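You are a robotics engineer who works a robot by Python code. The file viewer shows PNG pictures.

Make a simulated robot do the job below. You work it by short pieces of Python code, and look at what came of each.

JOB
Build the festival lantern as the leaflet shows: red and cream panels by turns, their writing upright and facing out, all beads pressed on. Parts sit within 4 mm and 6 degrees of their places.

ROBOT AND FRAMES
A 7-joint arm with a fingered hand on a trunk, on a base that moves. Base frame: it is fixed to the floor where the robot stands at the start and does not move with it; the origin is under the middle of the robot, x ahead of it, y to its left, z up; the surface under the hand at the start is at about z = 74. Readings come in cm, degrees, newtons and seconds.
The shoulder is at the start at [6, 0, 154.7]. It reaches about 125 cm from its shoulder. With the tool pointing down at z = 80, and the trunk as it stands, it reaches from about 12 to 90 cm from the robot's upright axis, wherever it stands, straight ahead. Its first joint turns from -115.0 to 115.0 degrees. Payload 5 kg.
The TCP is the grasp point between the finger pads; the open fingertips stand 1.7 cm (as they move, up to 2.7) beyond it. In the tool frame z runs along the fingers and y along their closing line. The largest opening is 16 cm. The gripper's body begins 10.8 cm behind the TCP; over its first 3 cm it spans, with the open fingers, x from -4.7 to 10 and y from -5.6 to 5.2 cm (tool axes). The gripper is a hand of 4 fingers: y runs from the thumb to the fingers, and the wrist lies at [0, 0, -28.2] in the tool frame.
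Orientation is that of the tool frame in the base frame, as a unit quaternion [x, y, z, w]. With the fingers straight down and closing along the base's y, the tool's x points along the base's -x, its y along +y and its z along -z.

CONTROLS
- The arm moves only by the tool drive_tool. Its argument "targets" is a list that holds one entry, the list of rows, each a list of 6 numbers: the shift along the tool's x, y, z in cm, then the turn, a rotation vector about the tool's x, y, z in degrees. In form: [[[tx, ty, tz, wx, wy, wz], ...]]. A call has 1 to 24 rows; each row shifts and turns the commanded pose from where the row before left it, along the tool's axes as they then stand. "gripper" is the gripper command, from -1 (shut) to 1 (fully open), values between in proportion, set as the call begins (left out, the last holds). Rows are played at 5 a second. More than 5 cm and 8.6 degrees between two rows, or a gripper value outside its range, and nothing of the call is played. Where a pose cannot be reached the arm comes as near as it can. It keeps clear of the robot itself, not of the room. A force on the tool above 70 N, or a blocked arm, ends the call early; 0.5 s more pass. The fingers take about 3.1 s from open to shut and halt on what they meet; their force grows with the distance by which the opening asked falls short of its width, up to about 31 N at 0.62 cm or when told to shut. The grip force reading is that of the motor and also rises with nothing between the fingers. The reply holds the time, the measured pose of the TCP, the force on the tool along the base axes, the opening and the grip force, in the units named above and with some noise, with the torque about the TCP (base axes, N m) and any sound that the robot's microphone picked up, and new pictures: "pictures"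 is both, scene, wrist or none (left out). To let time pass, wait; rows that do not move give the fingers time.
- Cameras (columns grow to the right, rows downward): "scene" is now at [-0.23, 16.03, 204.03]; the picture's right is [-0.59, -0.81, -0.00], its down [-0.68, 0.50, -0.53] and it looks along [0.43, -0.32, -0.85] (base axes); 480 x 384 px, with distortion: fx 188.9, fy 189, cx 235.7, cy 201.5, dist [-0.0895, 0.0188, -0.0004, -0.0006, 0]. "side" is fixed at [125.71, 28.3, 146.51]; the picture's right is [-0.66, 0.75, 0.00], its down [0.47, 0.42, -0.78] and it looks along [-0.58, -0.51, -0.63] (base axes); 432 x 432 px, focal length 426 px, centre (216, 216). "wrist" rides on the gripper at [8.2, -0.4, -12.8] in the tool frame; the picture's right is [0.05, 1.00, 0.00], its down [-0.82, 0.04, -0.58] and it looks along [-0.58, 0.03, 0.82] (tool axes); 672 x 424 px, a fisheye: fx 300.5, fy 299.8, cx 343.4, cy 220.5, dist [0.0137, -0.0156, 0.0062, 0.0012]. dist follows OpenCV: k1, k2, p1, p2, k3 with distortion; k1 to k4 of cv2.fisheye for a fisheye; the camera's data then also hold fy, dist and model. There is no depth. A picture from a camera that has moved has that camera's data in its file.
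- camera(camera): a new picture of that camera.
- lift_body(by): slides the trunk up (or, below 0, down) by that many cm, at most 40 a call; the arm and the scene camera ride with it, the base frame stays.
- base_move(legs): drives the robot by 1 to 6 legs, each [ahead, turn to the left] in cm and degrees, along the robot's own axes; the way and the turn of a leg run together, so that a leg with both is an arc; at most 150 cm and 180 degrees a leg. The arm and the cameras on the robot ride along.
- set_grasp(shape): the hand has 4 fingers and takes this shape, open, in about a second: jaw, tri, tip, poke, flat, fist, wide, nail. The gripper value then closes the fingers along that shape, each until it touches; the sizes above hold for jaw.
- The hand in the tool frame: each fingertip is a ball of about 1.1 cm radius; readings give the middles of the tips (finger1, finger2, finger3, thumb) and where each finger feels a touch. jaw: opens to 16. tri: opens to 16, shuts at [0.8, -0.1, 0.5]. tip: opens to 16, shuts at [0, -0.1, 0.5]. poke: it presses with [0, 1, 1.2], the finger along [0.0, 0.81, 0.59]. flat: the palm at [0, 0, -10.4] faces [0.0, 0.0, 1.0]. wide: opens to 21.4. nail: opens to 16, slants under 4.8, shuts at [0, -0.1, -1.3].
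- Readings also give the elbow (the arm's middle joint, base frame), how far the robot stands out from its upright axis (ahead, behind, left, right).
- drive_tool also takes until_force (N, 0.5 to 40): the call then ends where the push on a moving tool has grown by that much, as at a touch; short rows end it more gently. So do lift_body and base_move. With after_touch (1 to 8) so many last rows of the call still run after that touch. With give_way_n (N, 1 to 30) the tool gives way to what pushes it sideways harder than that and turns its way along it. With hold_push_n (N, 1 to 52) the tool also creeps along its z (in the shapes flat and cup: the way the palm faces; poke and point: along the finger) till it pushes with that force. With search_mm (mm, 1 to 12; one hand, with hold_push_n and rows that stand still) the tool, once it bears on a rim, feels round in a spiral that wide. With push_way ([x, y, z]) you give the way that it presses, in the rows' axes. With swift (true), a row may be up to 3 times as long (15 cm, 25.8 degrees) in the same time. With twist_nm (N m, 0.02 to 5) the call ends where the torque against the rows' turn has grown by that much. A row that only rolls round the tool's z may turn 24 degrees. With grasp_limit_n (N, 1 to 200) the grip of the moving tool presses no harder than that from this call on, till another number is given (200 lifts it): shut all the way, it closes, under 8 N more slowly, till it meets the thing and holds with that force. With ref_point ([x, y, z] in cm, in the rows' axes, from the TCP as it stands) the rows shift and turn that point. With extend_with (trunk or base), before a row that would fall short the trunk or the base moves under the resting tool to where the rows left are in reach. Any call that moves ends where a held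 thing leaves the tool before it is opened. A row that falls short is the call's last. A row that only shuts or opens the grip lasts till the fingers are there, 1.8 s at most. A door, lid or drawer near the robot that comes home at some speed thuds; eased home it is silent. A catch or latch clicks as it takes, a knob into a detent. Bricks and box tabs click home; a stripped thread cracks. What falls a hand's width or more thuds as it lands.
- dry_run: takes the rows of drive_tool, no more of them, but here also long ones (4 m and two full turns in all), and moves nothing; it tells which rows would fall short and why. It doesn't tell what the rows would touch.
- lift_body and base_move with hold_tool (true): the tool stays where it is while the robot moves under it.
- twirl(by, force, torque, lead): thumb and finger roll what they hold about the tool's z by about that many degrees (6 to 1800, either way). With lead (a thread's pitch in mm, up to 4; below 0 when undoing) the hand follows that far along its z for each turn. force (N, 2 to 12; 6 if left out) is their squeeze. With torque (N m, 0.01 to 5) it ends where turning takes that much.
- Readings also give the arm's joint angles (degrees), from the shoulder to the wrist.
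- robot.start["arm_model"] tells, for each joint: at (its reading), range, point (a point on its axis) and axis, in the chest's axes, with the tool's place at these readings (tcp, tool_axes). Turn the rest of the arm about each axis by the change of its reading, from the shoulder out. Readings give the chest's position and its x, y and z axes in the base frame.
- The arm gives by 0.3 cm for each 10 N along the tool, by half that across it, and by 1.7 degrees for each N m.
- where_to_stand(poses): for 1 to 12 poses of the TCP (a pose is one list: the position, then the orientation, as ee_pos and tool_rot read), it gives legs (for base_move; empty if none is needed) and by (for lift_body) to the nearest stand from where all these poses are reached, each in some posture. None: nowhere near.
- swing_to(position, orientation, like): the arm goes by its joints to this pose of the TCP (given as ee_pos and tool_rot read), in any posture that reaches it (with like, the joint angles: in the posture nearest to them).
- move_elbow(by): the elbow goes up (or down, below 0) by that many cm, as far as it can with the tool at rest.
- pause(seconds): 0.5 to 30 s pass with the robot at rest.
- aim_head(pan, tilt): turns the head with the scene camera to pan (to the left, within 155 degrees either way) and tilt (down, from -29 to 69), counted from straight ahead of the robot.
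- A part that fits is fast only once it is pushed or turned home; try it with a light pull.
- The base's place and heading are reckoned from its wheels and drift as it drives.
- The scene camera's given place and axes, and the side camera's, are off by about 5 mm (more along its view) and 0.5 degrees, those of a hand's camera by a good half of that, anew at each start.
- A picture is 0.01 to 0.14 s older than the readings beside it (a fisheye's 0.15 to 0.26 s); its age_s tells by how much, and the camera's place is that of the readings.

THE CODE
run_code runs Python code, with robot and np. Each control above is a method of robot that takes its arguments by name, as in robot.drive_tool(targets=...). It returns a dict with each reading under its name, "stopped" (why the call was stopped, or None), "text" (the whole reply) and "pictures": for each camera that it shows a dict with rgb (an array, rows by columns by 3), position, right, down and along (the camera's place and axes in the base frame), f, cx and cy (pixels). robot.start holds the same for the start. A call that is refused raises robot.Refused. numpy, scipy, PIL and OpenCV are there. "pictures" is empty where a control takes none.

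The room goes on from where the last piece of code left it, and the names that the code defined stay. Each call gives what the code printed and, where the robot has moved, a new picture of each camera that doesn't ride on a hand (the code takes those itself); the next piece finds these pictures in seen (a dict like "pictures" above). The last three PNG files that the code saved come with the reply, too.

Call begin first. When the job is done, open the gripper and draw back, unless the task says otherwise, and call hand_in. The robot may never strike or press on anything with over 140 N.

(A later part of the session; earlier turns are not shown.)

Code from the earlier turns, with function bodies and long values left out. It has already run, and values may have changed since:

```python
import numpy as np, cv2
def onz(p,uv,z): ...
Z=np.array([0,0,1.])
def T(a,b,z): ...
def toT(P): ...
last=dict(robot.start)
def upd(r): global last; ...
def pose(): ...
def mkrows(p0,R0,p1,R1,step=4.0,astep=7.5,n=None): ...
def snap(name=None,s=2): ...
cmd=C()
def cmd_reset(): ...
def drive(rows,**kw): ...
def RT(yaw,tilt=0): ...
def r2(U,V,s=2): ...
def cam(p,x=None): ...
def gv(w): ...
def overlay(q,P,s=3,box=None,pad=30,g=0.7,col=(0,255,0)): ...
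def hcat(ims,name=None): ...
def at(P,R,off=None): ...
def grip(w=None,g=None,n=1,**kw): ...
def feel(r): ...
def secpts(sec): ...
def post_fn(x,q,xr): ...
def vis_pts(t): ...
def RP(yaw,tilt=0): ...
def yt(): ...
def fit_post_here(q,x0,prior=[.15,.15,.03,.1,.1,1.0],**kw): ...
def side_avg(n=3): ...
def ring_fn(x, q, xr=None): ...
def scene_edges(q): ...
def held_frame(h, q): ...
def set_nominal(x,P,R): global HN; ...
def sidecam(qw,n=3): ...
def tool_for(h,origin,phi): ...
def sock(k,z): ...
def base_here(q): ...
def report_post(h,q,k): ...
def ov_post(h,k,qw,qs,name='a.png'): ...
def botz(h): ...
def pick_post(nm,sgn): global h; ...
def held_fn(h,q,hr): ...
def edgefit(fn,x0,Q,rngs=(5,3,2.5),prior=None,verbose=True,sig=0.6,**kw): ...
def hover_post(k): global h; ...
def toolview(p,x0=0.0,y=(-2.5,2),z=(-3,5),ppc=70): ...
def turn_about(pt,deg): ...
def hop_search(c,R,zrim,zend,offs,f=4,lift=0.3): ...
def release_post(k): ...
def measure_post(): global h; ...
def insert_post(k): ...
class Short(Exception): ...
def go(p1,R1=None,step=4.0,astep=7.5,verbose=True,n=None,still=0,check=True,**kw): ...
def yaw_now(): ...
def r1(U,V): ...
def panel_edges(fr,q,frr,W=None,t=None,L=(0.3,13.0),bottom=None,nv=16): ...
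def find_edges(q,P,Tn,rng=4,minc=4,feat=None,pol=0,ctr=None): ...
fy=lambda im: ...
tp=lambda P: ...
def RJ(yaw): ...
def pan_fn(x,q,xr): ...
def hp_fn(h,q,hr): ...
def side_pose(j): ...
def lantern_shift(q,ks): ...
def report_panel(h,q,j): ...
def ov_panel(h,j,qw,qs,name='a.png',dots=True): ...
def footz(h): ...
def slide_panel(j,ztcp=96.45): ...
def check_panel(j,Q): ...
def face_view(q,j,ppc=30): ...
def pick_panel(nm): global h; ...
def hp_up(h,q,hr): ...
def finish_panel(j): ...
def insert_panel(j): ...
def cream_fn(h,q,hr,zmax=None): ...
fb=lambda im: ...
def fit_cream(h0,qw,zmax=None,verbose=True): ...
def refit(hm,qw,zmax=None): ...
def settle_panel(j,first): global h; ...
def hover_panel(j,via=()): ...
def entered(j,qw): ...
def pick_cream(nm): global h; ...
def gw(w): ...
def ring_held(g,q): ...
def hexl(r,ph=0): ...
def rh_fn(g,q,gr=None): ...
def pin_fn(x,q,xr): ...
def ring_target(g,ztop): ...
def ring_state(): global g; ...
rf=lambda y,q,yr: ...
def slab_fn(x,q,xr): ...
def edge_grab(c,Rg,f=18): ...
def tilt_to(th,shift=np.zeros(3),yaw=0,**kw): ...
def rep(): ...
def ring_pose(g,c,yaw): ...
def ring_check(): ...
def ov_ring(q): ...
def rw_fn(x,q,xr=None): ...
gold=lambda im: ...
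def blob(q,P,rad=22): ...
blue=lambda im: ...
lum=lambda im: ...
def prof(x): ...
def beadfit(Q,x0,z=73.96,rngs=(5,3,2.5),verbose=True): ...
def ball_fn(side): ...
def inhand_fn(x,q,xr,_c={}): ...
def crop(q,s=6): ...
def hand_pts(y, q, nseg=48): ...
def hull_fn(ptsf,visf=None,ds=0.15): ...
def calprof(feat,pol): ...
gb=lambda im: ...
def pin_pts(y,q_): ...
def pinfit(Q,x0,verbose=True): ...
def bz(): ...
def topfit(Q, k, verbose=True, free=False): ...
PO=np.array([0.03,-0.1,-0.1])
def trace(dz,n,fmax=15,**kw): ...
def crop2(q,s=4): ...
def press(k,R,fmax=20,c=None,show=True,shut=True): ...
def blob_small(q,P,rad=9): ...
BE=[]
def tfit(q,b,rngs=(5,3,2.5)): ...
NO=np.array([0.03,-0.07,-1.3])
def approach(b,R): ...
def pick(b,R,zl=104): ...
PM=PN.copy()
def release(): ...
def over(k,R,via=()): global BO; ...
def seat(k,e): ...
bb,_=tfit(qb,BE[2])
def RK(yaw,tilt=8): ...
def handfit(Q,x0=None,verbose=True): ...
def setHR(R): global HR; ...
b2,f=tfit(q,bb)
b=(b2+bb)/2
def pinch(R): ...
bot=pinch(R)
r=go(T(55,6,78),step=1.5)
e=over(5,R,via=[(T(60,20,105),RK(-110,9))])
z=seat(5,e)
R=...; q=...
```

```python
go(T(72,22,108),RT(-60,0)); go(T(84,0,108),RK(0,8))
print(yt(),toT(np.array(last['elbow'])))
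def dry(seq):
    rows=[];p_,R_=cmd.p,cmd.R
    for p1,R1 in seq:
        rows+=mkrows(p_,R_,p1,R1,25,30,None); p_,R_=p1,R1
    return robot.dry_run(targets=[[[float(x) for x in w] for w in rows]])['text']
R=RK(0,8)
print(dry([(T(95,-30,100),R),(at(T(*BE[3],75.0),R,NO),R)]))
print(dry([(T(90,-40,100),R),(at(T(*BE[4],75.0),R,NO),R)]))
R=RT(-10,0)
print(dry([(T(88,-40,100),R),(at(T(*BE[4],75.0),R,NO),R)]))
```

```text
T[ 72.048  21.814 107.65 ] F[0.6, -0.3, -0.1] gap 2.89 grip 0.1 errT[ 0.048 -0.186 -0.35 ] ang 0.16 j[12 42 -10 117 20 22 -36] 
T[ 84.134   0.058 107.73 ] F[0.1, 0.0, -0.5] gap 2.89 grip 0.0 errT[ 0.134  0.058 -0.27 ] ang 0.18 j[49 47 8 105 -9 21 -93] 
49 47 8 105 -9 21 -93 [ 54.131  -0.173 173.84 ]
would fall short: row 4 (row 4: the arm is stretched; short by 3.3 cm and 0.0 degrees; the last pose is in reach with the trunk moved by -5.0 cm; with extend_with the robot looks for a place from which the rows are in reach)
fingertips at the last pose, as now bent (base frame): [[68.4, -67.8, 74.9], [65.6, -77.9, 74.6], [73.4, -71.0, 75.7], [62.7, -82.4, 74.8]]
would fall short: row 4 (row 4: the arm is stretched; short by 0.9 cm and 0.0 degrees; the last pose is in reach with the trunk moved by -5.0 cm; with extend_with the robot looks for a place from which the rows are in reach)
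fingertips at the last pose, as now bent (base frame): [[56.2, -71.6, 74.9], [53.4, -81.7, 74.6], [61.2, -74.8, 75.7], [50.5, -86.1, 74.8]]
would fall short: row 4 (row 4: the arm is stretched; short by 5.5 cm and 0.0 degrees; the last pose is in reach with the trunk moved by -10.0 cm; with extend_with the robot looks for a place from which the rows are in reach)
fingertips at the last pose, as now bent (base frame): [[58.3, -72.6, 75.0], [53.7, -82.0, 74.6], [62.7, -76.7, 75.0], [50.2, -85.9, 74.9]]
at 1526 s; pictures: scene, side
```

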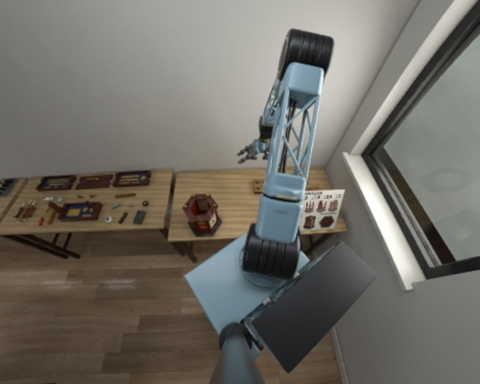

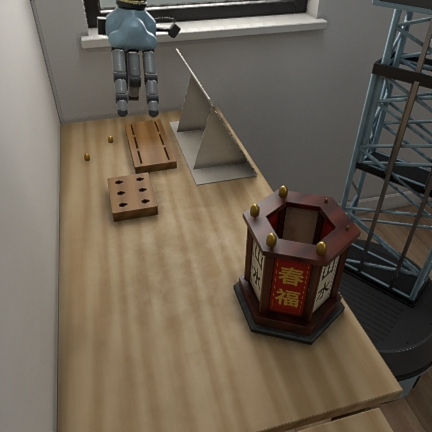

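```python
r=upd(robot.lift_body(by=-14,hold_tool=True)); cmd_reset(); print(r['stopped'],toT(pose()[0]),yt(),toT(np.array(r['elbow'])),r['chest position'])
R=RK(0,8)
print(dry([(T(95,-30,100),R),(at(T(*BE[3],74.8),R,NO),R)]))
print(dry([(T(90,-40,100),R),(at(T(*BE[4],74.8),R,NO),R)]))
go(T(90,-15,106),R); go(T(93,-30,98),R); print(toT(np.array(last['elbow']))); q=cam(snap('b.png'))
```

```text
None [ 84.323   0.06  107.78 ] 50 35 10 105 -6 33 -95 [ 46.674   1.373 167.89 ] [13.11, -0.02, 129.0]
every row is in reach
fingertips at the last pose, as now bent (base frame): [[68.4, -67.7, 74.8], [65.7, -77.8, 74.5], [73.5, -70.9, 75.6], [62.8, -82.2, 74.7]]
every row is in reach
fingertips at the last pose, as now bent (base frame): [[56.2, -71.5, 74.8], [53.5, -81.6, 74.5], [61.2, -74.7, 75.6], [50.6, -86.1, 74.7]]
T[ 89.929 -14.943 105.75 ] F[0.9, 0.8, 0.9] gap 2.89 grip 0.2 errT[-0.071  0.057 -0.25 ] ang 0.33 j[61 45 12 89 -6 41 -106] 
T[ 92.884 -30.218  98.13 ] F[0.0, -0.2, 0.2] gap 2.89 grip 0.0 errT[-0.116 -0.218  0.13 ] ang 0.33 j[69 60 12 69 -7 46 -116] 
[ 53.044 -15.753 150.7  ]
at 1532 s; pictures: scene, side, b.png
```

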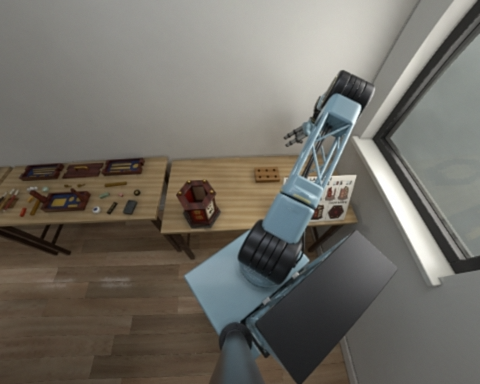

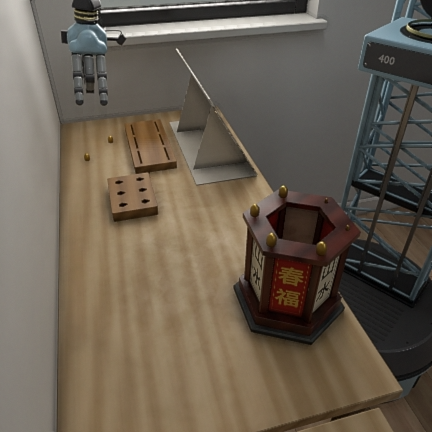

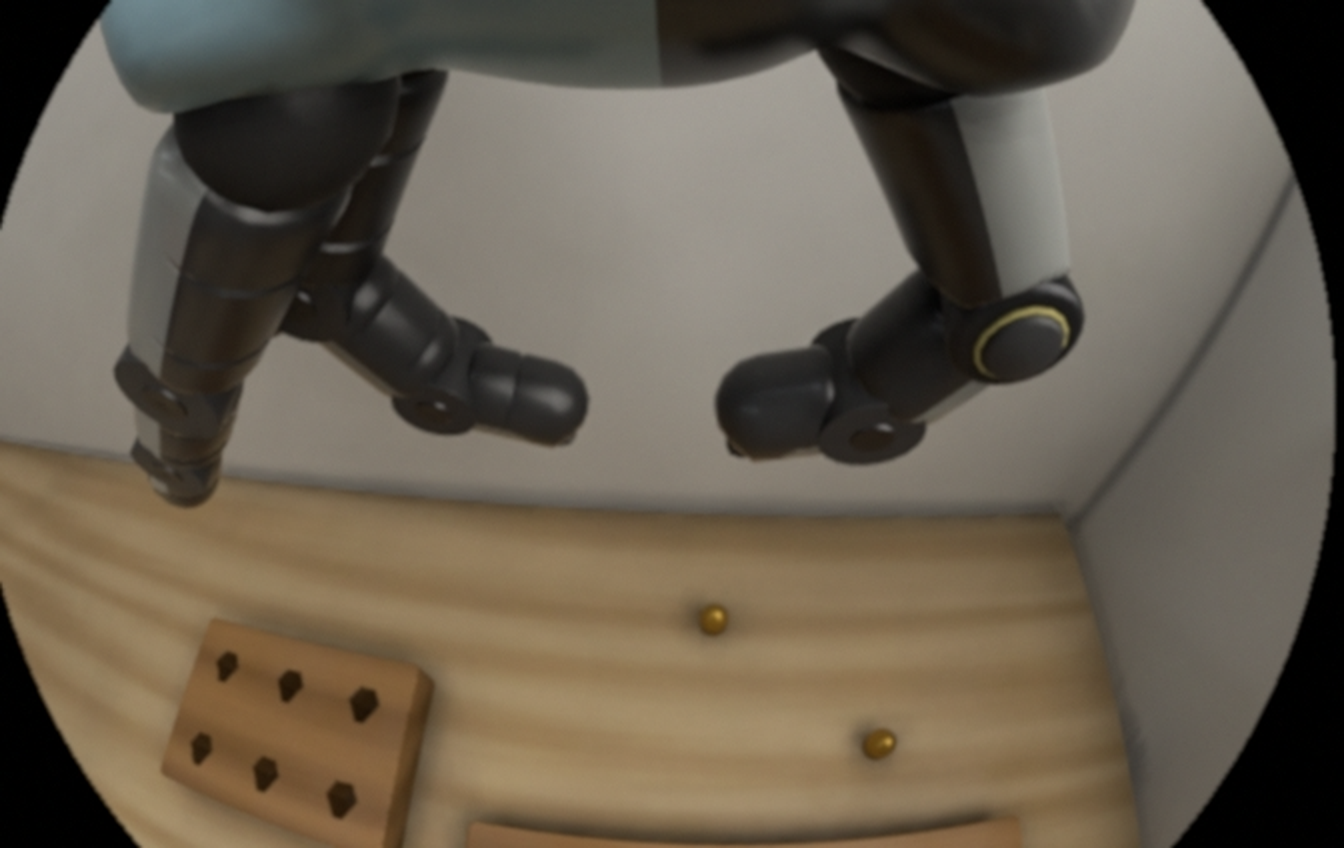

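```python
b5,_=tfit(q,BE[3]); b6,_=tfit(q,BE[4]); print(b5,b6)
print('rack back corners',toT(onz(q,[r2(470,824)],76.2)[0]),toT(onz(q,[r2(1018,820)],76.2)[0]),'table back edge',toT(onz(q,[r2(712,513)],73.95)[0]))
def armclear():
    el=toT(np.array(last['elbow'])); P,Rr=pose(); w=toT(P+Rr.apply([0,0,-28.2])); t=(63-el[0])/(w[0]-el[0]); print('elbow',el.round(1),'wrist',w.round(1),'forearm over leaflet top at',(el+t*(w-el)).round(1))
go(at(T(*b5,88),R,NO),R,step=2); armclear()
setHR(R); HZ=-1.28
b=approach(b5,R); armclear()
```

```text
[ 97.757 -33.334] [ 89.384 -43.086]
rack back corners [ 83.71  -20.652  76.2  ] [ 83.263 -50.767  76.2  ] table back edge [106.214 -33.318  73.95 ]
T[ 97.915 -33.018  86.71 ] F[-0.1, 0.0, 0.0] gap 2.89 grip 0.1 errT[-0.052  0.212 -0.009] ang 0.30 j[67 76 12 49 -8 49 -117] 
elbow [ 57.2 -16.9 137.3] wrist [ 94.1 -33.8 114.6] forearm over leaflet top at [ 63.  -19.6 133.8]
HR [1.485 7.974]
T[ 98.119 -33.113  78.83 ] F[-0.4, -0.2, 0.5] gap 2.89 grip 0.0 errT[0.151 0.117 0.111] ang 0.26 j[66 84 12 43 -8 48 -118] 
fit [ 97.581 -33.286]
fit [ 97.648 -33.295] err [0.   0.03]
elbow [ 58.2 -16.8 128.7] wrist [ 93.9 -33.9 104.7] forearm over leaflet top at [ 63.  -19.1 125.5]
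at 1537 s; pictures: scene, side, b.png, a.png
```

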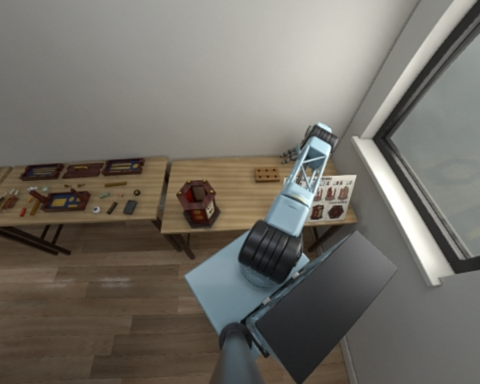

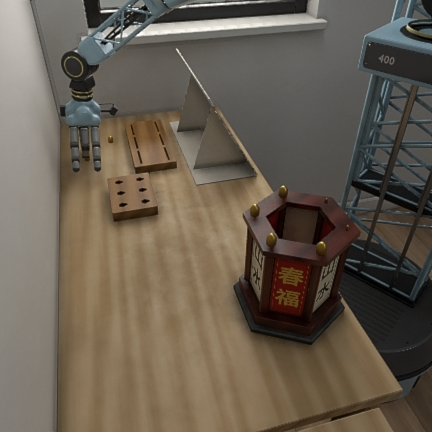

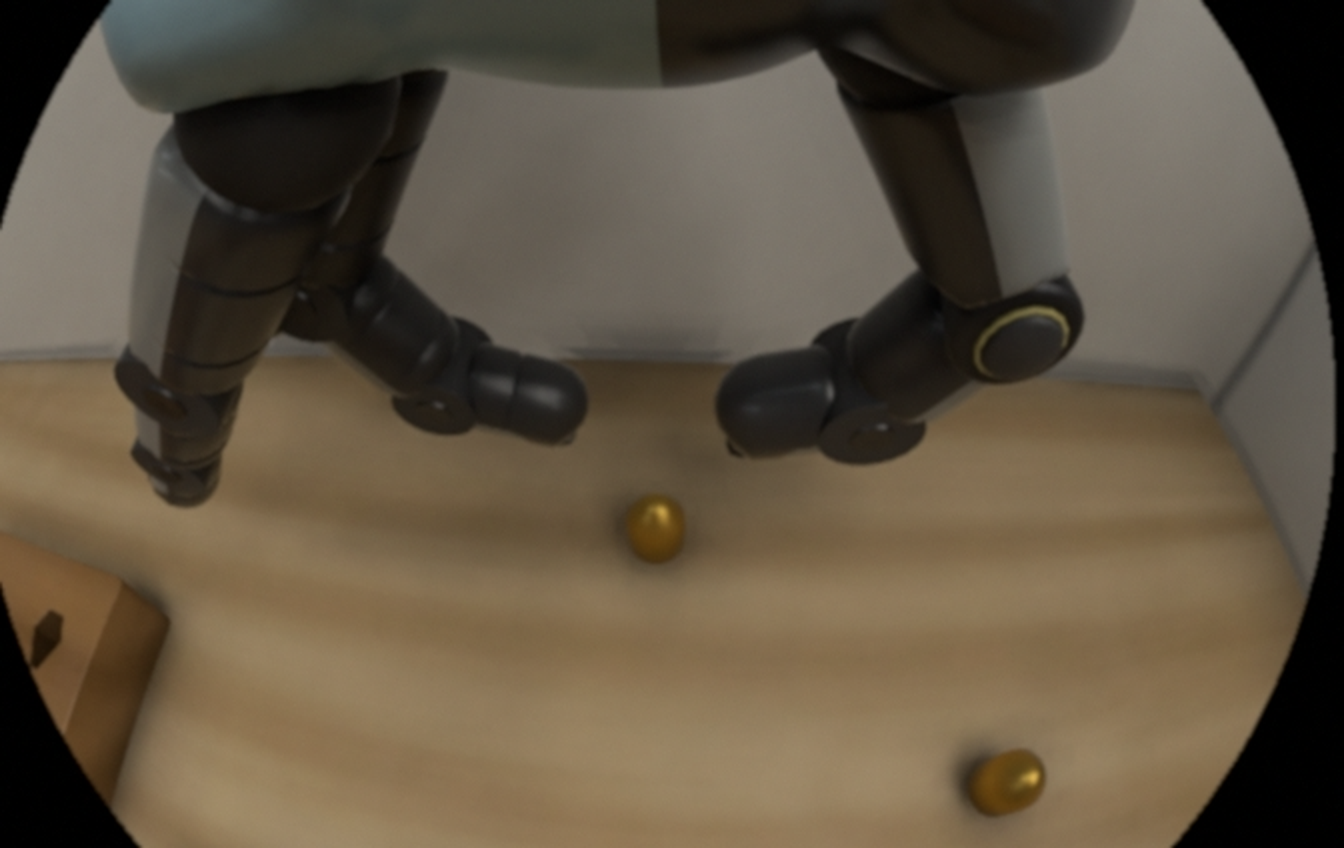

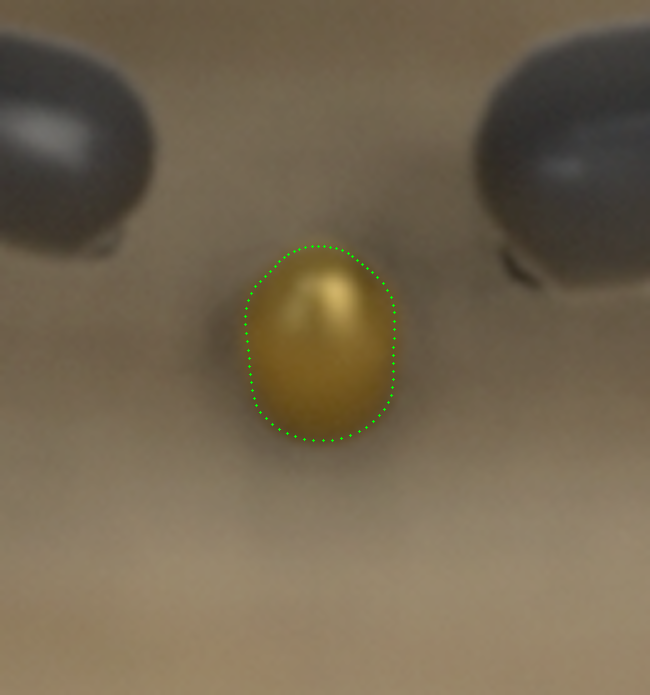

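```python
r=go(at(T(*b,75.7),R,NO),R,step=0.3,until_force=3); assert not r['stopped']
bot=pinch(R); BO=bot.copy()
```

```text
T[ 97.954 -33.302  74.44 ] F[0.6, 0.4, 0.4] gap 2.89 grip 0.1 errT[ 0.13  -0.115  0.021] ang 0.26 j[66 88 12 38 -8 47 -118] 
T[ 97.797 -33.26   73.96 ] F[-0.3, 0.4, 1.0] gap 2.91 grip 0.1 errT[-0.055 -0.049  0.436] ang 0.26 j[66 89 12 38 -8 48 -118] STOP stopped in row 9: the force on the tool changed by as much as was aske
inhand [ 0.09  0.02 -1.28  1.77  8.67] bottom [ 0.27 -0.02 -0.08]
NO z [ 97.607 -33.289  75.204] {'stopped': None, 'mean force': [-0.23, -0.72, 0.77], 'finger_gap': 2.91, 'grip_force': 0.0, 'fingertips': [[3.02, 12.53, -1.43], [0.05, 2.48, -1.1], [-3.03, 12.55, -1.52], [-0.01, -2.84, -1.37]], 'touch': [None, None, None, [0.79, -1.93, -0.2]]}
inhand [ 0.1  -0.11 -1.28  2.23  8.73] bottom [ 0.29 -0.16 -0.08]
[-0.15, 0.06, 0.35]
{'stopped': None, 'finger_gap': 1.31, 'grip_force': 6.6, 'fingertips': [[2.97, 11.7, -0.85], [0.03, 1.63, -1.2], [-3.02, 10.61, -0.14], [-0.01, -2.11, -1.44]], 'touch': [[3.21, 11.65, 0.13], [-0.02, 0.62, -1.12], [-2.93, 10.59, 0.84], [0.15, -0.99, -1.27]]}
{'stopped': None, 'mean force': [1.1, 1.95, 5.17], 'finger_gap': 1.3, 'grip_force': 7.0, 'fingertips': [[3.02, 11.43, -0.63], [0.03, 1.63, -1.2], [-2.99, 10.35, 0.16], [-0.01, -2.11, -1.44]], 'touch': [[3.19, 11.42, 0.15], [-0.04, 0.79, -1.03], [-2.85, 10.29, 1.01], [0.15, -1.0, -1.36]]}
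inhand [ 0.07 -0.15 -1.28  2.71  9.16] bottom [ 0.26 -0.2  -0.08]
{'stopped': None, 'mean force': [0.17, 0.14, -0.1], 'finger_gap': 1.28, 'grip_force': 7.0, 'fingertips': [[2.99, 9.55, 0.39], [0.05, 1.51, -1.25], [-3.03, 9.43, 0.4], [-0.01, -2.11, -1.44]], 'touch': [None, [0.0, 0.75, -1.1], None, [0.16, -1.05, -1.4]]}
at 1548 s; pictures: scene, side, a.png
```

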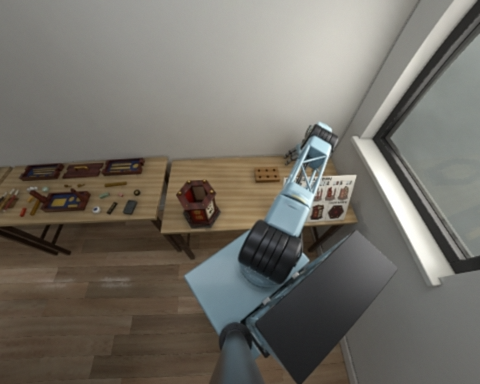

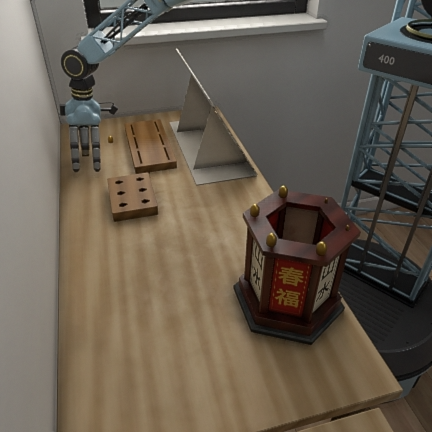

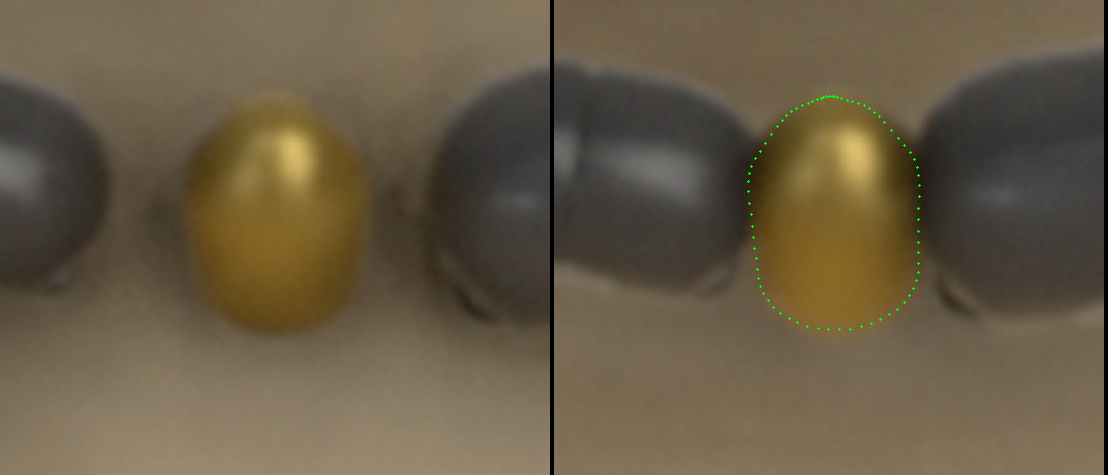

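```python
go(T(95,-31,90),step=3,verbose=False); go(T(88,-10,104),step=3); go(T(82,8,104),step=3)
r=upd(robot.lift_body(by=14,hold_tool=True)); cmd_reset(); print(r['stopped'],toT(pose()[0]),yt(),feel(r))
R=RK(59,8); e=over(2,R,via=[(T(66,30,105),RK(35,8))])
```

```text
T[ 87.907  -9.85  104.1  ] F[0.2, -0.3, -0.1] gap 1.28 grip 6.7 errT[-0.093  0.15   0.1  ] ang 0.20 j[58 43 12 96 -8 35 -101] 
T[ 81.91    8.286 103.94 ] F[-0.1, -0.2, -0.3] gap 1.27 grip 7.3 errT[-0.09   0.286 -0.06 ] ang 0.17 j[42 36 9 110 -7 26 -86] 
None [ 81.978   8.199 103.72 ] 40 49 6 109 -9 15 -86 {'stopped': None, 'finger_gap': 1.27, 'grip_force': 7.1, 'fingertips': [[2.99, 9.55, 0.39], [0.05, 1.51, -1.25], [-3.03, 9.43, 0.4], [-0.01, -2.11, -1.44]], 'touch': [None, [-0.09, 0.69, -1.04], None, [0.12, -1.0, -1.33]]}
T[ 51.75   42.176 103.8  ] F[-0.8, -0.5, 1.6] gap 1.27 grip 6.8 errT[-0.    -0.223  0.333] ang 0.05 j[-3 42 5 134 -23 -3 -88] 
inhand [ 0.04 -0.16 -1.28  3.06  9.87] bottom [ 0.25 -0.23 -0.08]
pin [51.73 41.93] pin-bead [-0.14 -0.09] hand [ 0.05 -0.15 -1.28  3.41 10.12]
pin [51.75 41.92] pin-bead [-0.12 -0.1 ] hand [ 0.05 -0.16 -1.28  3.22 10.18]
model [-0.09  0.04] {'stopped': None, 'mean force': [-0.32, 0.35, -0.41], 'finger_gap': 1.27, 'grip_force': 7.3, 'fingertips': [[2.99, 9.55, 0.39], [0.05, 1.51, -1.25], [-3.03, 9.43, 0.4], [-0.01, -2.11, -1.44]], 'touch': [None, [-0.13, 0.7, -1.09], None, [0.08, -1.0, -1.32]]}
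at 1563 s; pictures: scene, side, b.png, a.png
```

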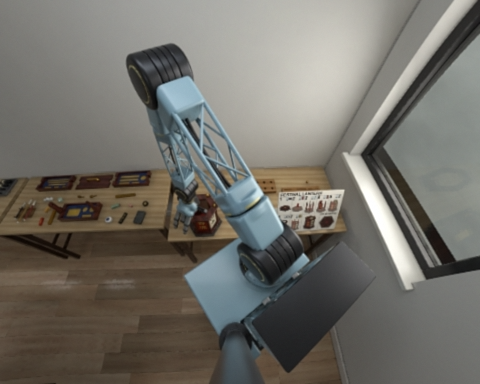

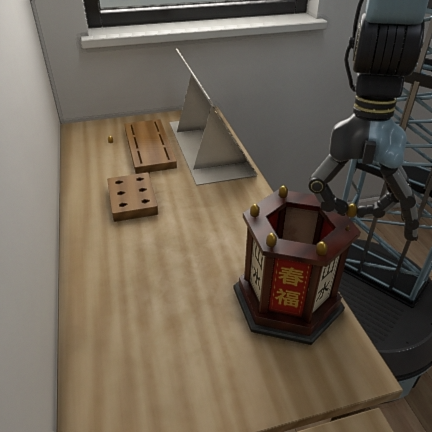

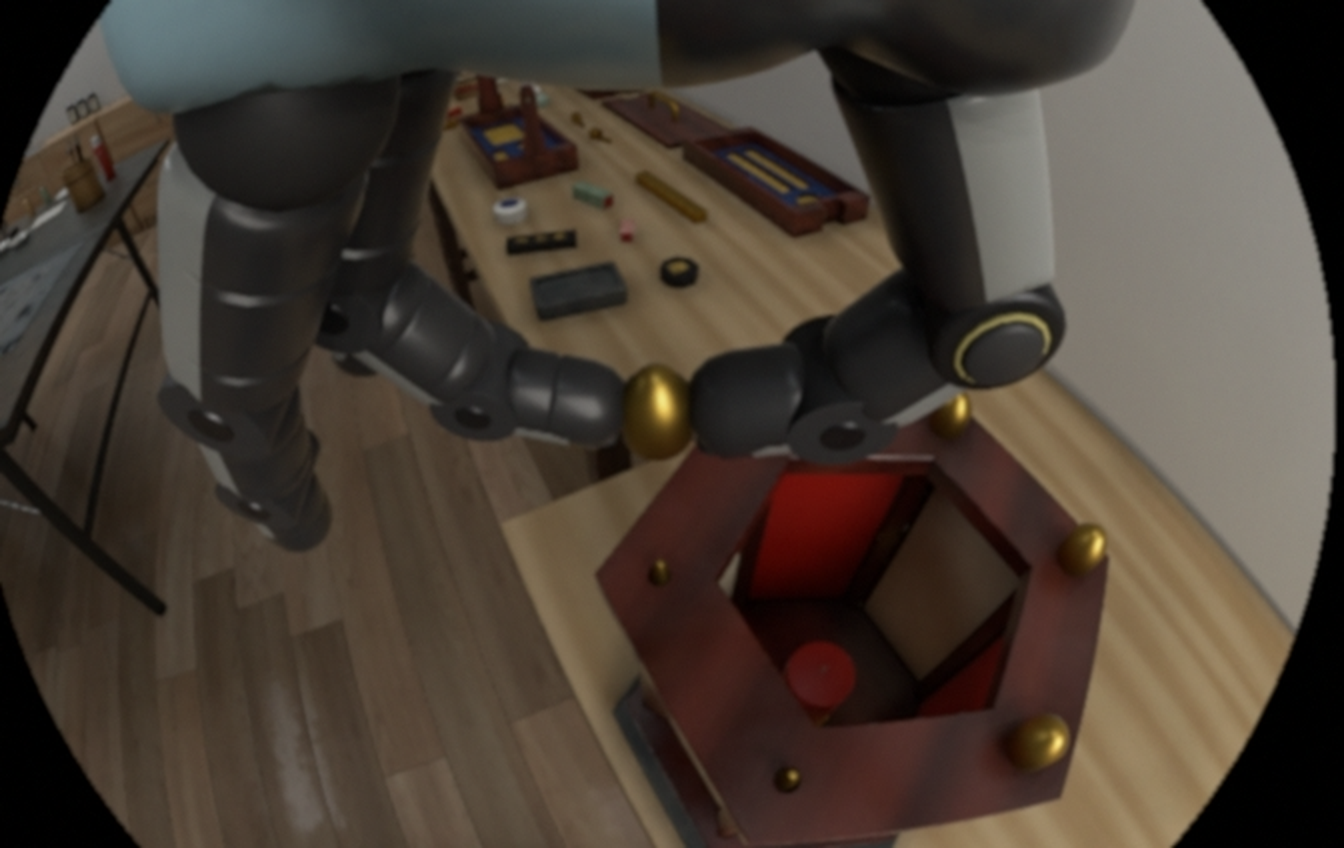

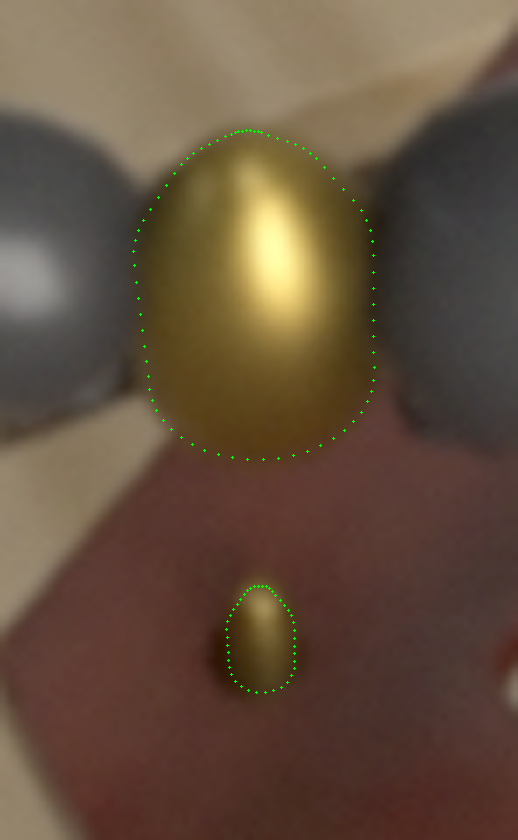

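```python
z=seat(2,np.array([-0.11,-0.05]))
if z[2]<96.15:
    drive([[0,0,-0.1,0,0,0]]); grip(w=2.8,n=2); go(cmd.p+Z*3.8,step=0.8,verbose=False)
    R=RT(59,0); go(at(T(*PM[2],100.3),R,PO),R); upd(robot.pause(seconds=0.5))
    q=cam(snap()); x,f=topfit([q],2); print(x,PM[2])
    qq=press(2,R,c=PM[2]); hcat([crop2(qq)],'c.png')
    go(cmd.p*[1,1,0]+Z*104,verbose=False); grip(w=3.0,n=2); q=cam(snap('b.png'))
```

```text
T[51.588 42.559 95.8  ] F[0.5, -0.9, 0.5] gap 1.28 grip 7.2 errT[-0.023  0.183  0.041] ang 0.17 j[-6 52 1 130 -20 -10 -90] STOP stopped in row 16: the force on the tool changed by as much as was ask
inhand [ 0.05 -0.19 -1.28  0.81  9.71] bottom [ 0.26 -0.2  -0.08]
bottom [51.759 42.152 95.917] {'stopped': None, 'mean force': [0.27, -0.53, 0.62], 'finger_gap': 1.28, 'grip_force': 7.0, 'fingertips': [[2.99, 9.55, 0.39], [0.05, 1.51, -1.25], [-3.03, 9.43, 0.4], [-0.01, -2.11, -1.44]], 'touch': [None, [-0.07, 0.75, -1.21], None, [0.15, -1.05, -1.09]]}
T[ 51.735  42.143 100.32 ] F[0.6, 0.2, 0.0] gap 2.87 grip 0.0 errT[0.05  0.096 0.12 ] ang 0.23 j[-7 47 2 128 -20 5 -88] 
n [72] mad 0.23
[51.738 42.084 96.017] [51.756 41.97 ]
T[51.739 42.026 98.08 ] F[0.8, 0.2, 0.5] gap 0.0 grip 24.8 errT[0.059 0.006 0.541] ang 0.23 j[-8 50 2 127 -20 3 -88] STOP stopped in row 10: the force on the tool changed by as much as was ask
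press 2 touch z 98.08 [(98.04, 6.2), (98.02, 8.8), (97.79, 12.2), (97.74, 17.3), (97.83, 20.4)] F [0.27, 0.12, 20.74]
at 1592 s; pictures: scene, side, a.png, c.png, b.png
```

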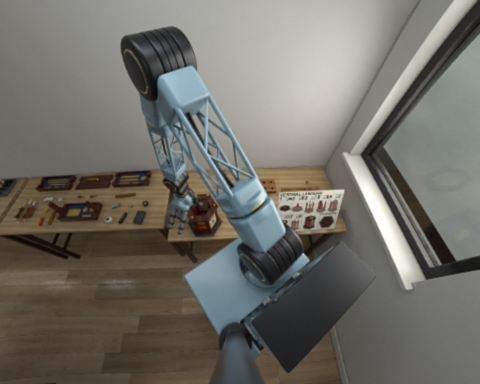

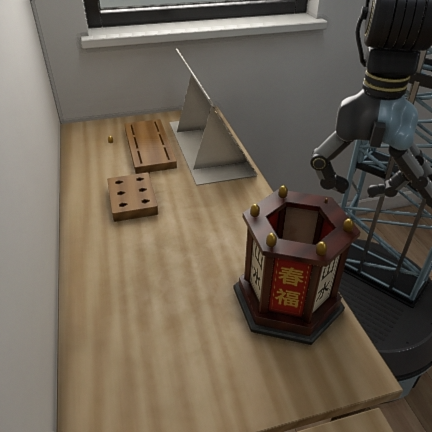

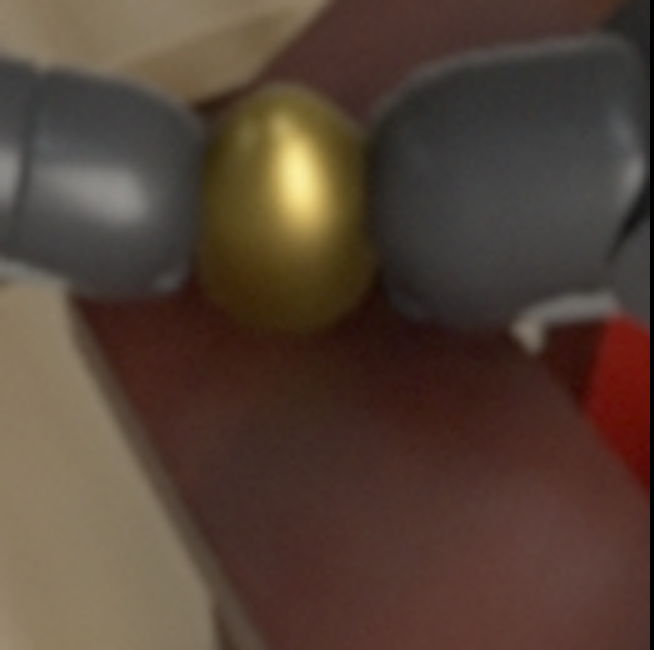

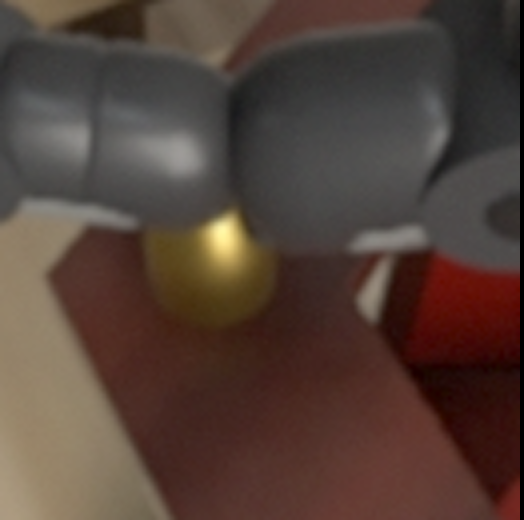

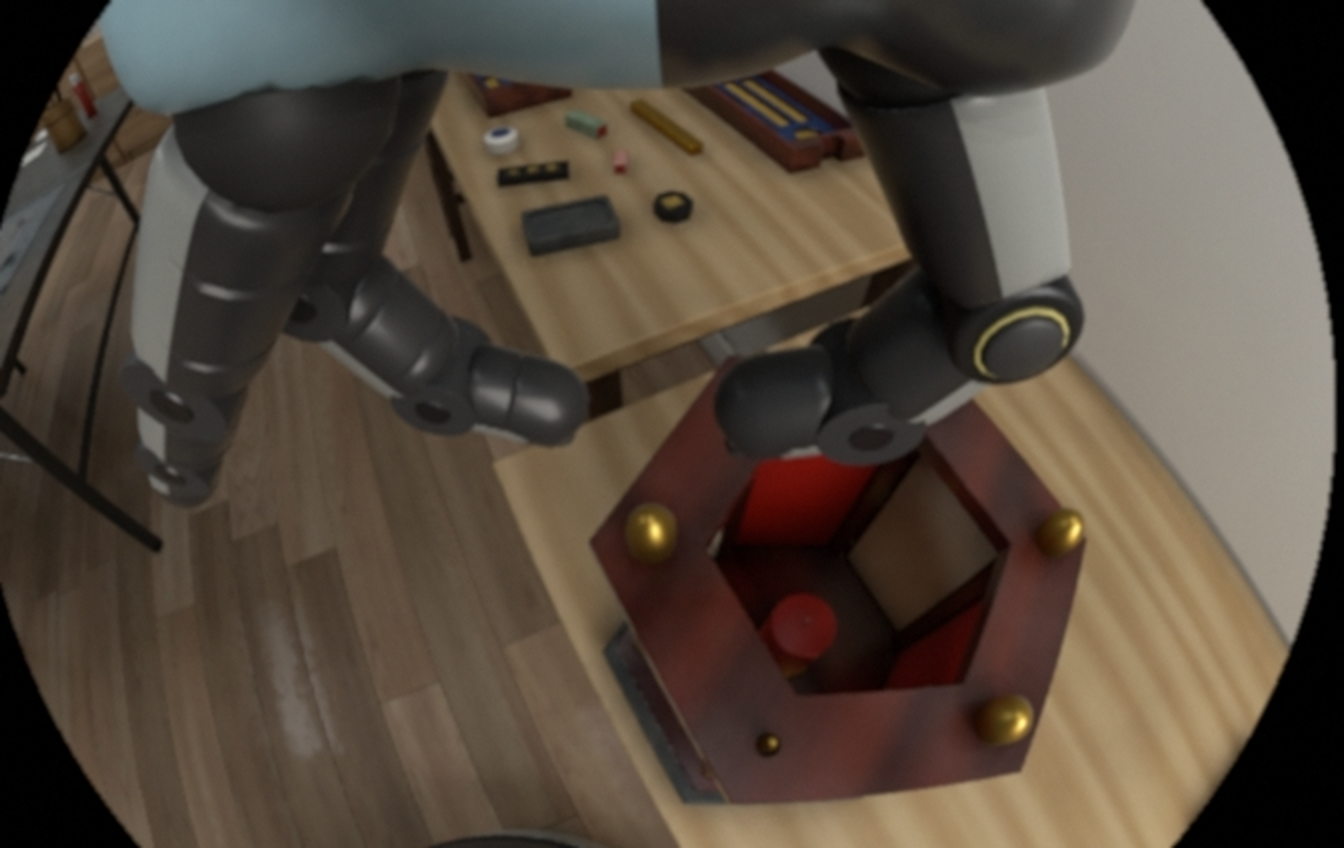

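```python
go(T(68,28,107),RT(25,0)); go(T(82,5,107),RT(-4,0))
r=upd(robot.lift_body(by=-17,hold_tool=True)); cmd_reset(); print(r['stopped'],toT(pose()[0]),yt(),r['chest position'])
R=RT(-4,0); setHR(R); HZ=-1.33
t=dry([(T(88,-20,104),R),(T(89,-41,98),R),(at(T(*b6,74.8),R,NO),R)]); print(t); assert 'every row' in t
go(T(88,-20,104),R); go(T(89,-41,96),R); armclear()
go(at(T(*b6,88),R,NO),R,step=2); armclear()
b=approach(b6,R); armclear()
```

```text
T[ 68.179  28.254 106.8  ] F[-0.8, -0.5, 0.1] gap 2.82 grip 0.1 errT[ 0.179  0.254 -0.2  ] ang 0.59 j[19 42 6 120 -11 19 -87] 
T[ 82.106   5.159 106.97 ] F[-0.5, -0.3, -0.2] gap 2.83 grip 0.0 errT[ 0.106  0.159 -0.03 ] ang 0.48 j[39 48 3 103 -4 29 -87] 
None [ 82.236   4.993 106.98 ] 40 34 4 103 -3 44 -88 [13.15, 0.0, 126.22]
HR [0. 0.]
every row is in reach
fingertips at the last pose, as now bent (base frame): [[56.9, -72.5, 75.0], [53.4, -82.2, 74.6], [61.7, -76.1, 74.9], [50.2, -86.5, 74.9]]
T[ 87.785 -20.184 103.98 ] F[-0.9, -0.5, 0.2] gap 2.83 grip 0.2 errT[-0.215 -0.184 -0.02 ] ang 0.35 j[58 47 4 82 -3 52 -107] 
T[ 88.774 -40.941  96.04 ] F[0.0, -0.1, 0.2] gap 2.83 grip 0.0 errT[-0.226  0.059  0.04 ] ang 0.35 j[70 65 4 55 -4 60 -119] 
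elbow [ 53.8 -17.8 143.4] wrist [ 88.9 -41.  124.2] forearm over leaflet top at [ 63.  -23.9 138.4]
T[ 89.58  -43.037  86.64 ] F[-0.1, 0.5, -0.9] gap 2.83 grip 0.0 errT[ 0.161 -0.018 -0.06 ] ang 0.29 j[70 74 4 47 -5 58 -120] 
elbow [ 55.4 -19.7 135.3] wrist [ 89.7 -43.  114.8] forearm over leaflet top at [ 63.  -24.8 130.7]
T[ 89.352 -42.958  78.75 ] F[0.1, -0.1, 0.1] gap 2.83 grip 0.1 errT[-0.067  0.061  0.05 ] ang 0.29 j[70 82 4 42 -5 56 -120] 
fit [ 89.335 -43.098]
fit [ 89.352 -42.993] err [0.   0.09]
elbow [ 55.9 -19.6 127.3] wrist [ 89.4 -42.9 104.7] forearm over leaflet top at [ 63.  -24.5 122.5]
at 1607 s; pictures: scene, side, b.png, a.png
```

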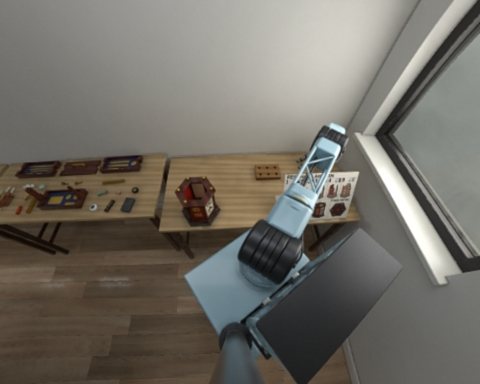

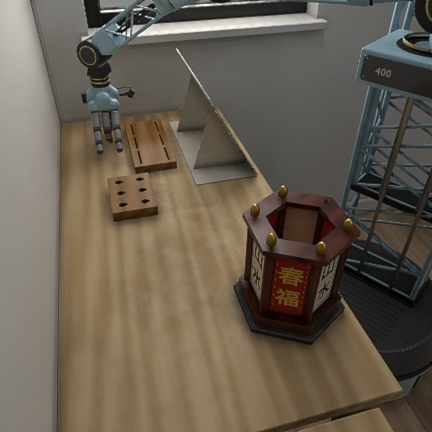

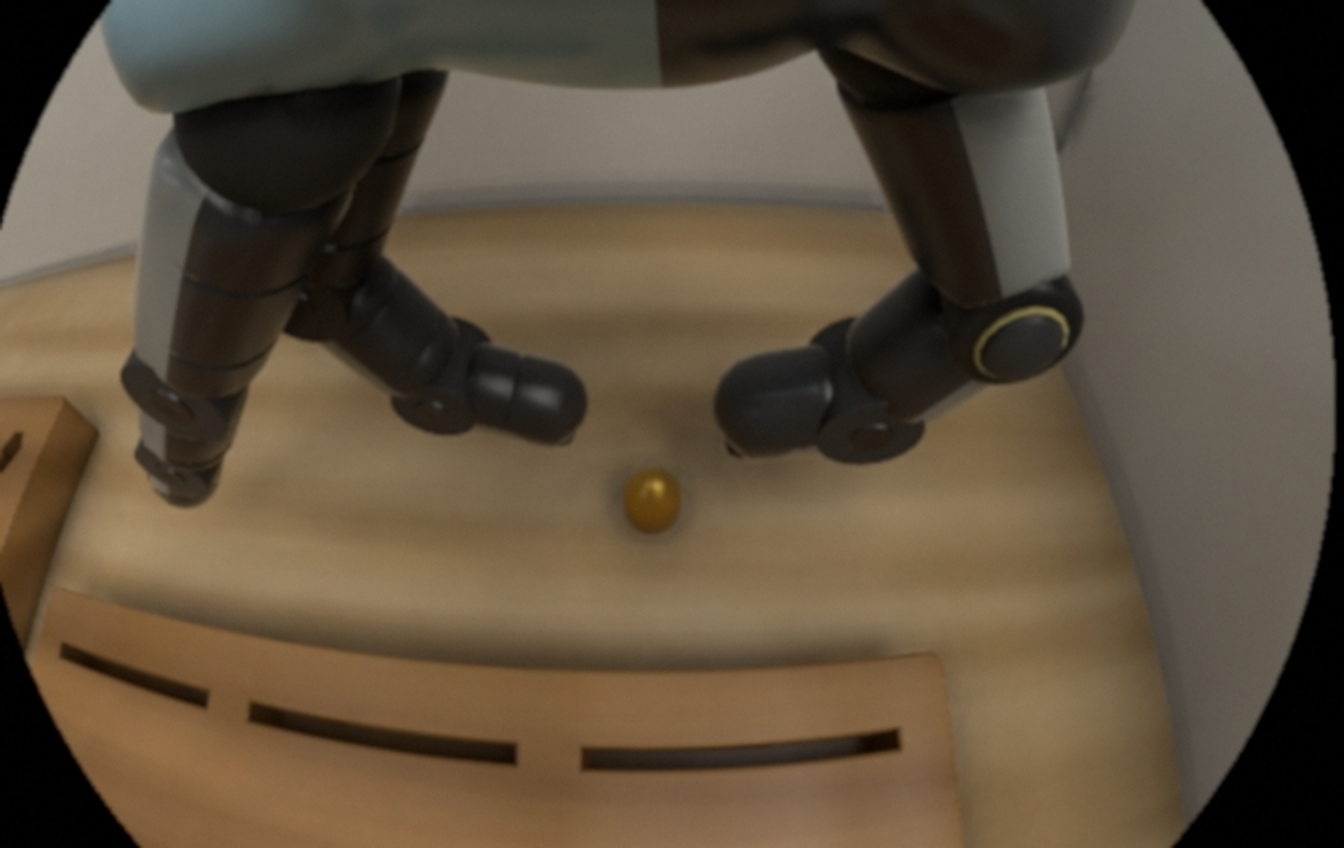

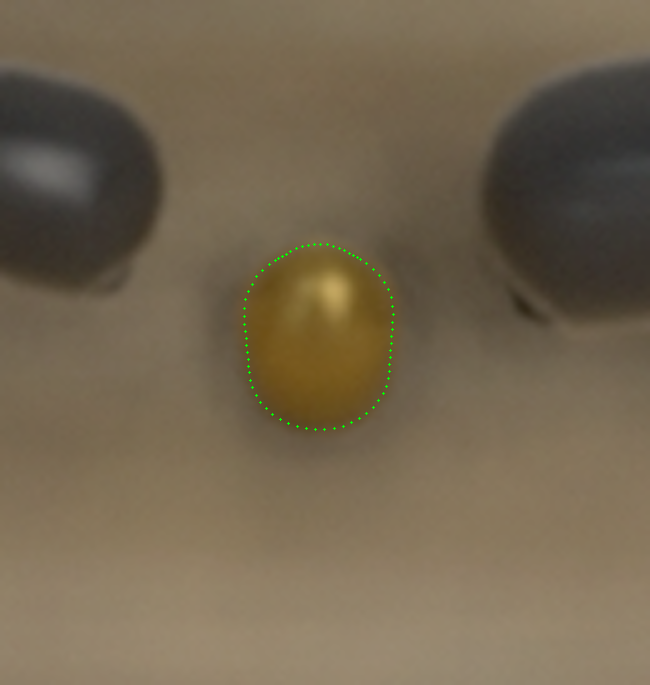

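```python
r=go(at(T(*b,75.7),R,NO),R,step=0.3,until_force=3); assert not r['stopped']
bot=pinch(R); BO=bot.copy()
```

```text
T[ 89.409 -43.123  74.25 ] F[0.6, -1.1, -0.2] gap 2.83 grip 0.1 errT[ 0.031 -0.145 -0.15 ] ang 0.29 j[70 87 4 37 -5 56 -120] 
T[ 89.403 -43.02   73.69 ] F[-0.1, 0.2, 1.2] gap 2.86 grip 0.1 errT[ 0.017 -0.008  0.226] ang 0.17 j[70 87 4 37 -5 56 -120] STOP stopped in row 8: the force on the tool changed by as much as was aske
inhand [ 0.07  0.06 -1.33 -0.01  0.13] bottom [ 0.07  0.06 -0.11]
NO z [ 89.401 -43.127  75.068] {'stopped': None, 'mean force': [0.2, 0.39, 0.88], 'finger_gap': 2.86, 'grip_force': 0.1, 'fingertips': [[3.06, 12.56, -1.51], [0.04, 2.48, -1.23], [-3.09, 12.42, -1.49], [-0.03, -2.85, -1.34]], 'touch': [None, [-0.11, 1.9, -0.13], None, None]}
inhand [ 0.1  -0.15 -1.33  0.39  0.02] bottom [ 0.1  -0.16 -0.11]
[-0.09, -0.32, 0.2]
{'stopped': None, 'finger_gap': 1.4, 'grip_force': 7.3, 'fingertips': [[3.03, 11.39, -0.55], [0.0, 1.59, -1.18], [-2.99, 11.3, -0.5], [0.02, -2.1, -1.33]], 'touch': [[3.03, 11.31, 0.22], [0.07, 0.67, -1.15], [-2.97, 11.37, 0.31], [0.02, -1.0, -1.26]]}
{'stopped': None, 'mean force': [1.42, 2.23, 6.3], 'finger_gap': 1.4, 'grip_force': 6.9, 'fingertips': [[2.96, 11.31, -0.47], [0.0, 1.59, -1.18], [-3.0, 11.28, -0.49], [0.02, -2.1, -1.33]], 'touch': [[2.94, 11.35, 0.39], [0.08, 0.61, -1.13], [-2.98, 11.13, 0.39], [0.04, -1.05, -1.32]]}
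inhand [ 0.01 -0.14 -1.33  0.06  1.05] bottom [ 0.04 -0.14 -0.11]
{'stopped': None, 'mean force': [-0.12, -0.25, 0.09], 'finger_gap': 1.4, 'grip_force': 7.4, 'fingertips': [[2.93, 10.82, -0.25], [0.0, 1.59, -1.18], [-2.99, 9.46, 0.36], [0.02, -2.1, -1.33]], 'touch': [None, [0.04, 0.63, -1.14], None, [0.0, -1.05, -1.32]]}
at 1617 s; pictures: scene, side, a.png
```

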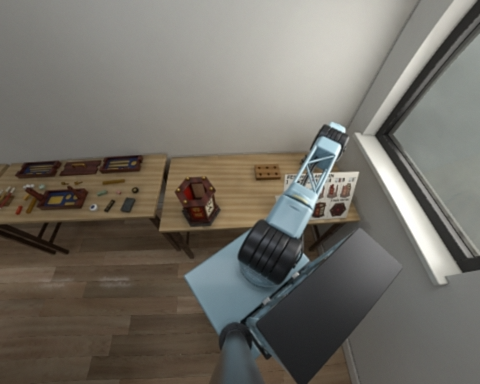

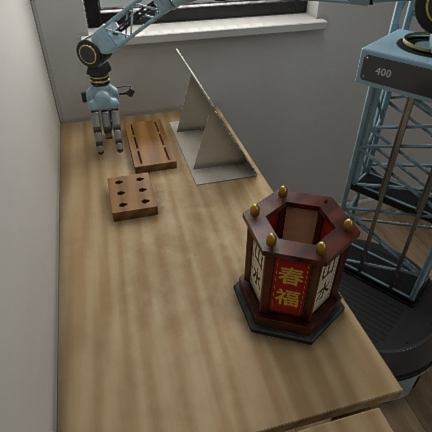

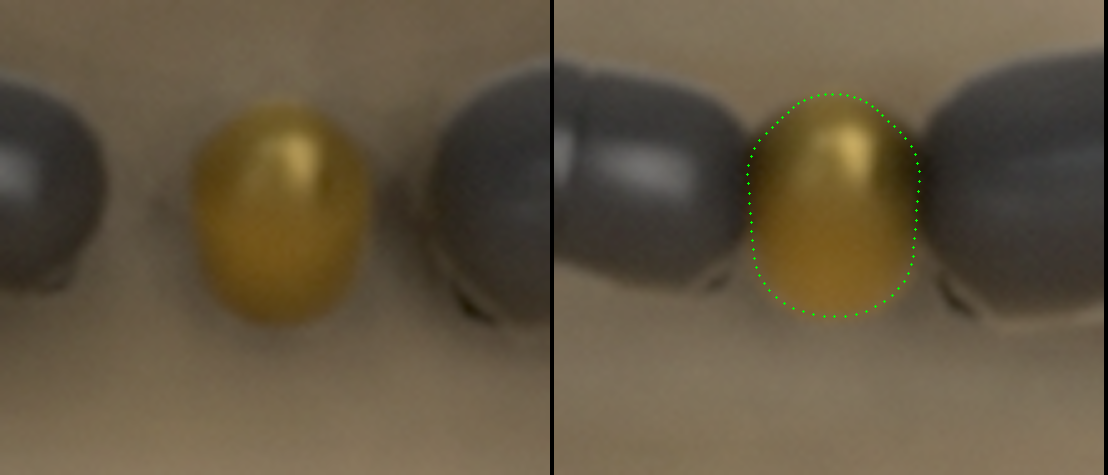

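```python
go(T(89,-41,92),step=3,verbose=False); go(T(87,-15,104),step=3); go(T(82,8,104),step=3)
r=upd(robot.lift_body(by=17,hold_tool=True)); cmd_reset(); print(r['stopped'],toT(pose()[0]),yt(),feel(r))
R=RT(-61,0); e=over(3,R,via=[(T(64,22,106),RT(-40,0))])
```

```text
T[ 86.932 -14.842 104.16 ] F[-0.6, 0.2, -0.5] gap 1.4 grip 7.8 errT[-0.068  0.158  0.16 ] ang 0.41 j[56 44 5 87 -5 49 -102] 
T[ 82.123   7.936 103.8  ] F[1.3, 0.4, -0.6] gap 1.4 grip 6.9 errT[ 0.123 -0.064 -0.2  ] ang 0.12 j[39 36 5 103 -4 41 -85] 
None [ 82.044   7.743 103.76 ] 37 51 3 102 -5 27 -84 {'stopped': None, 'finger_gap': 1.4, 'grip_force': 7.0, 'fingertips': [[2.93, 10.82, -0.25], [0.0, 1.59, -1.18], [-2.99, 9.46, 0.36], [0.02, -2.1, -1.33]], 'touch': [None, [0.01, 0.82, -1.25], None, [-0.08, -1.07, -1.34]]}
T[ 51.735  33.643 103.25 ] F[0.0, -0.2, -1.6] gap 1.39 grip 7.1 errT[-0.094 -0.002 -0.14 ] ang 0.38 j[-2 42 -2 136 29 2 -24] 
inhand [-0.03 -0.15 -1.33 -0.55  3.86] bottom [ 0.05 -0.14 -0.12]
pin [51.56 33.6 ] pin-bead [-0.11 -0.23] hand [-0.03 -0.14 -1.33 -1.07  4.36]
pin [51.59 33.62] pin-bead [-0.09 -0.2 ] hand [-0.03 -0.14 -1.33 -0.85  4.09]
model [ 0.   -0.21] {'stopped': None, 'mean force': [0.13, 0.13, 0.11], 'finger_gap': 1.39, 'grip_force': 7.2, 'fingertips': [[2.93, 10.82, -0.25], [0.0, 1.59, -1.18], [-2.99, 9.46, 0.36], [0.02, -2.1, -1.33]], 'touch': [None, [0.0, 0.77, -1.22], None, [0.01, -0.97, -1.35]]}
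at 1632 s; pictures: scene, side, b.png, a.png
```

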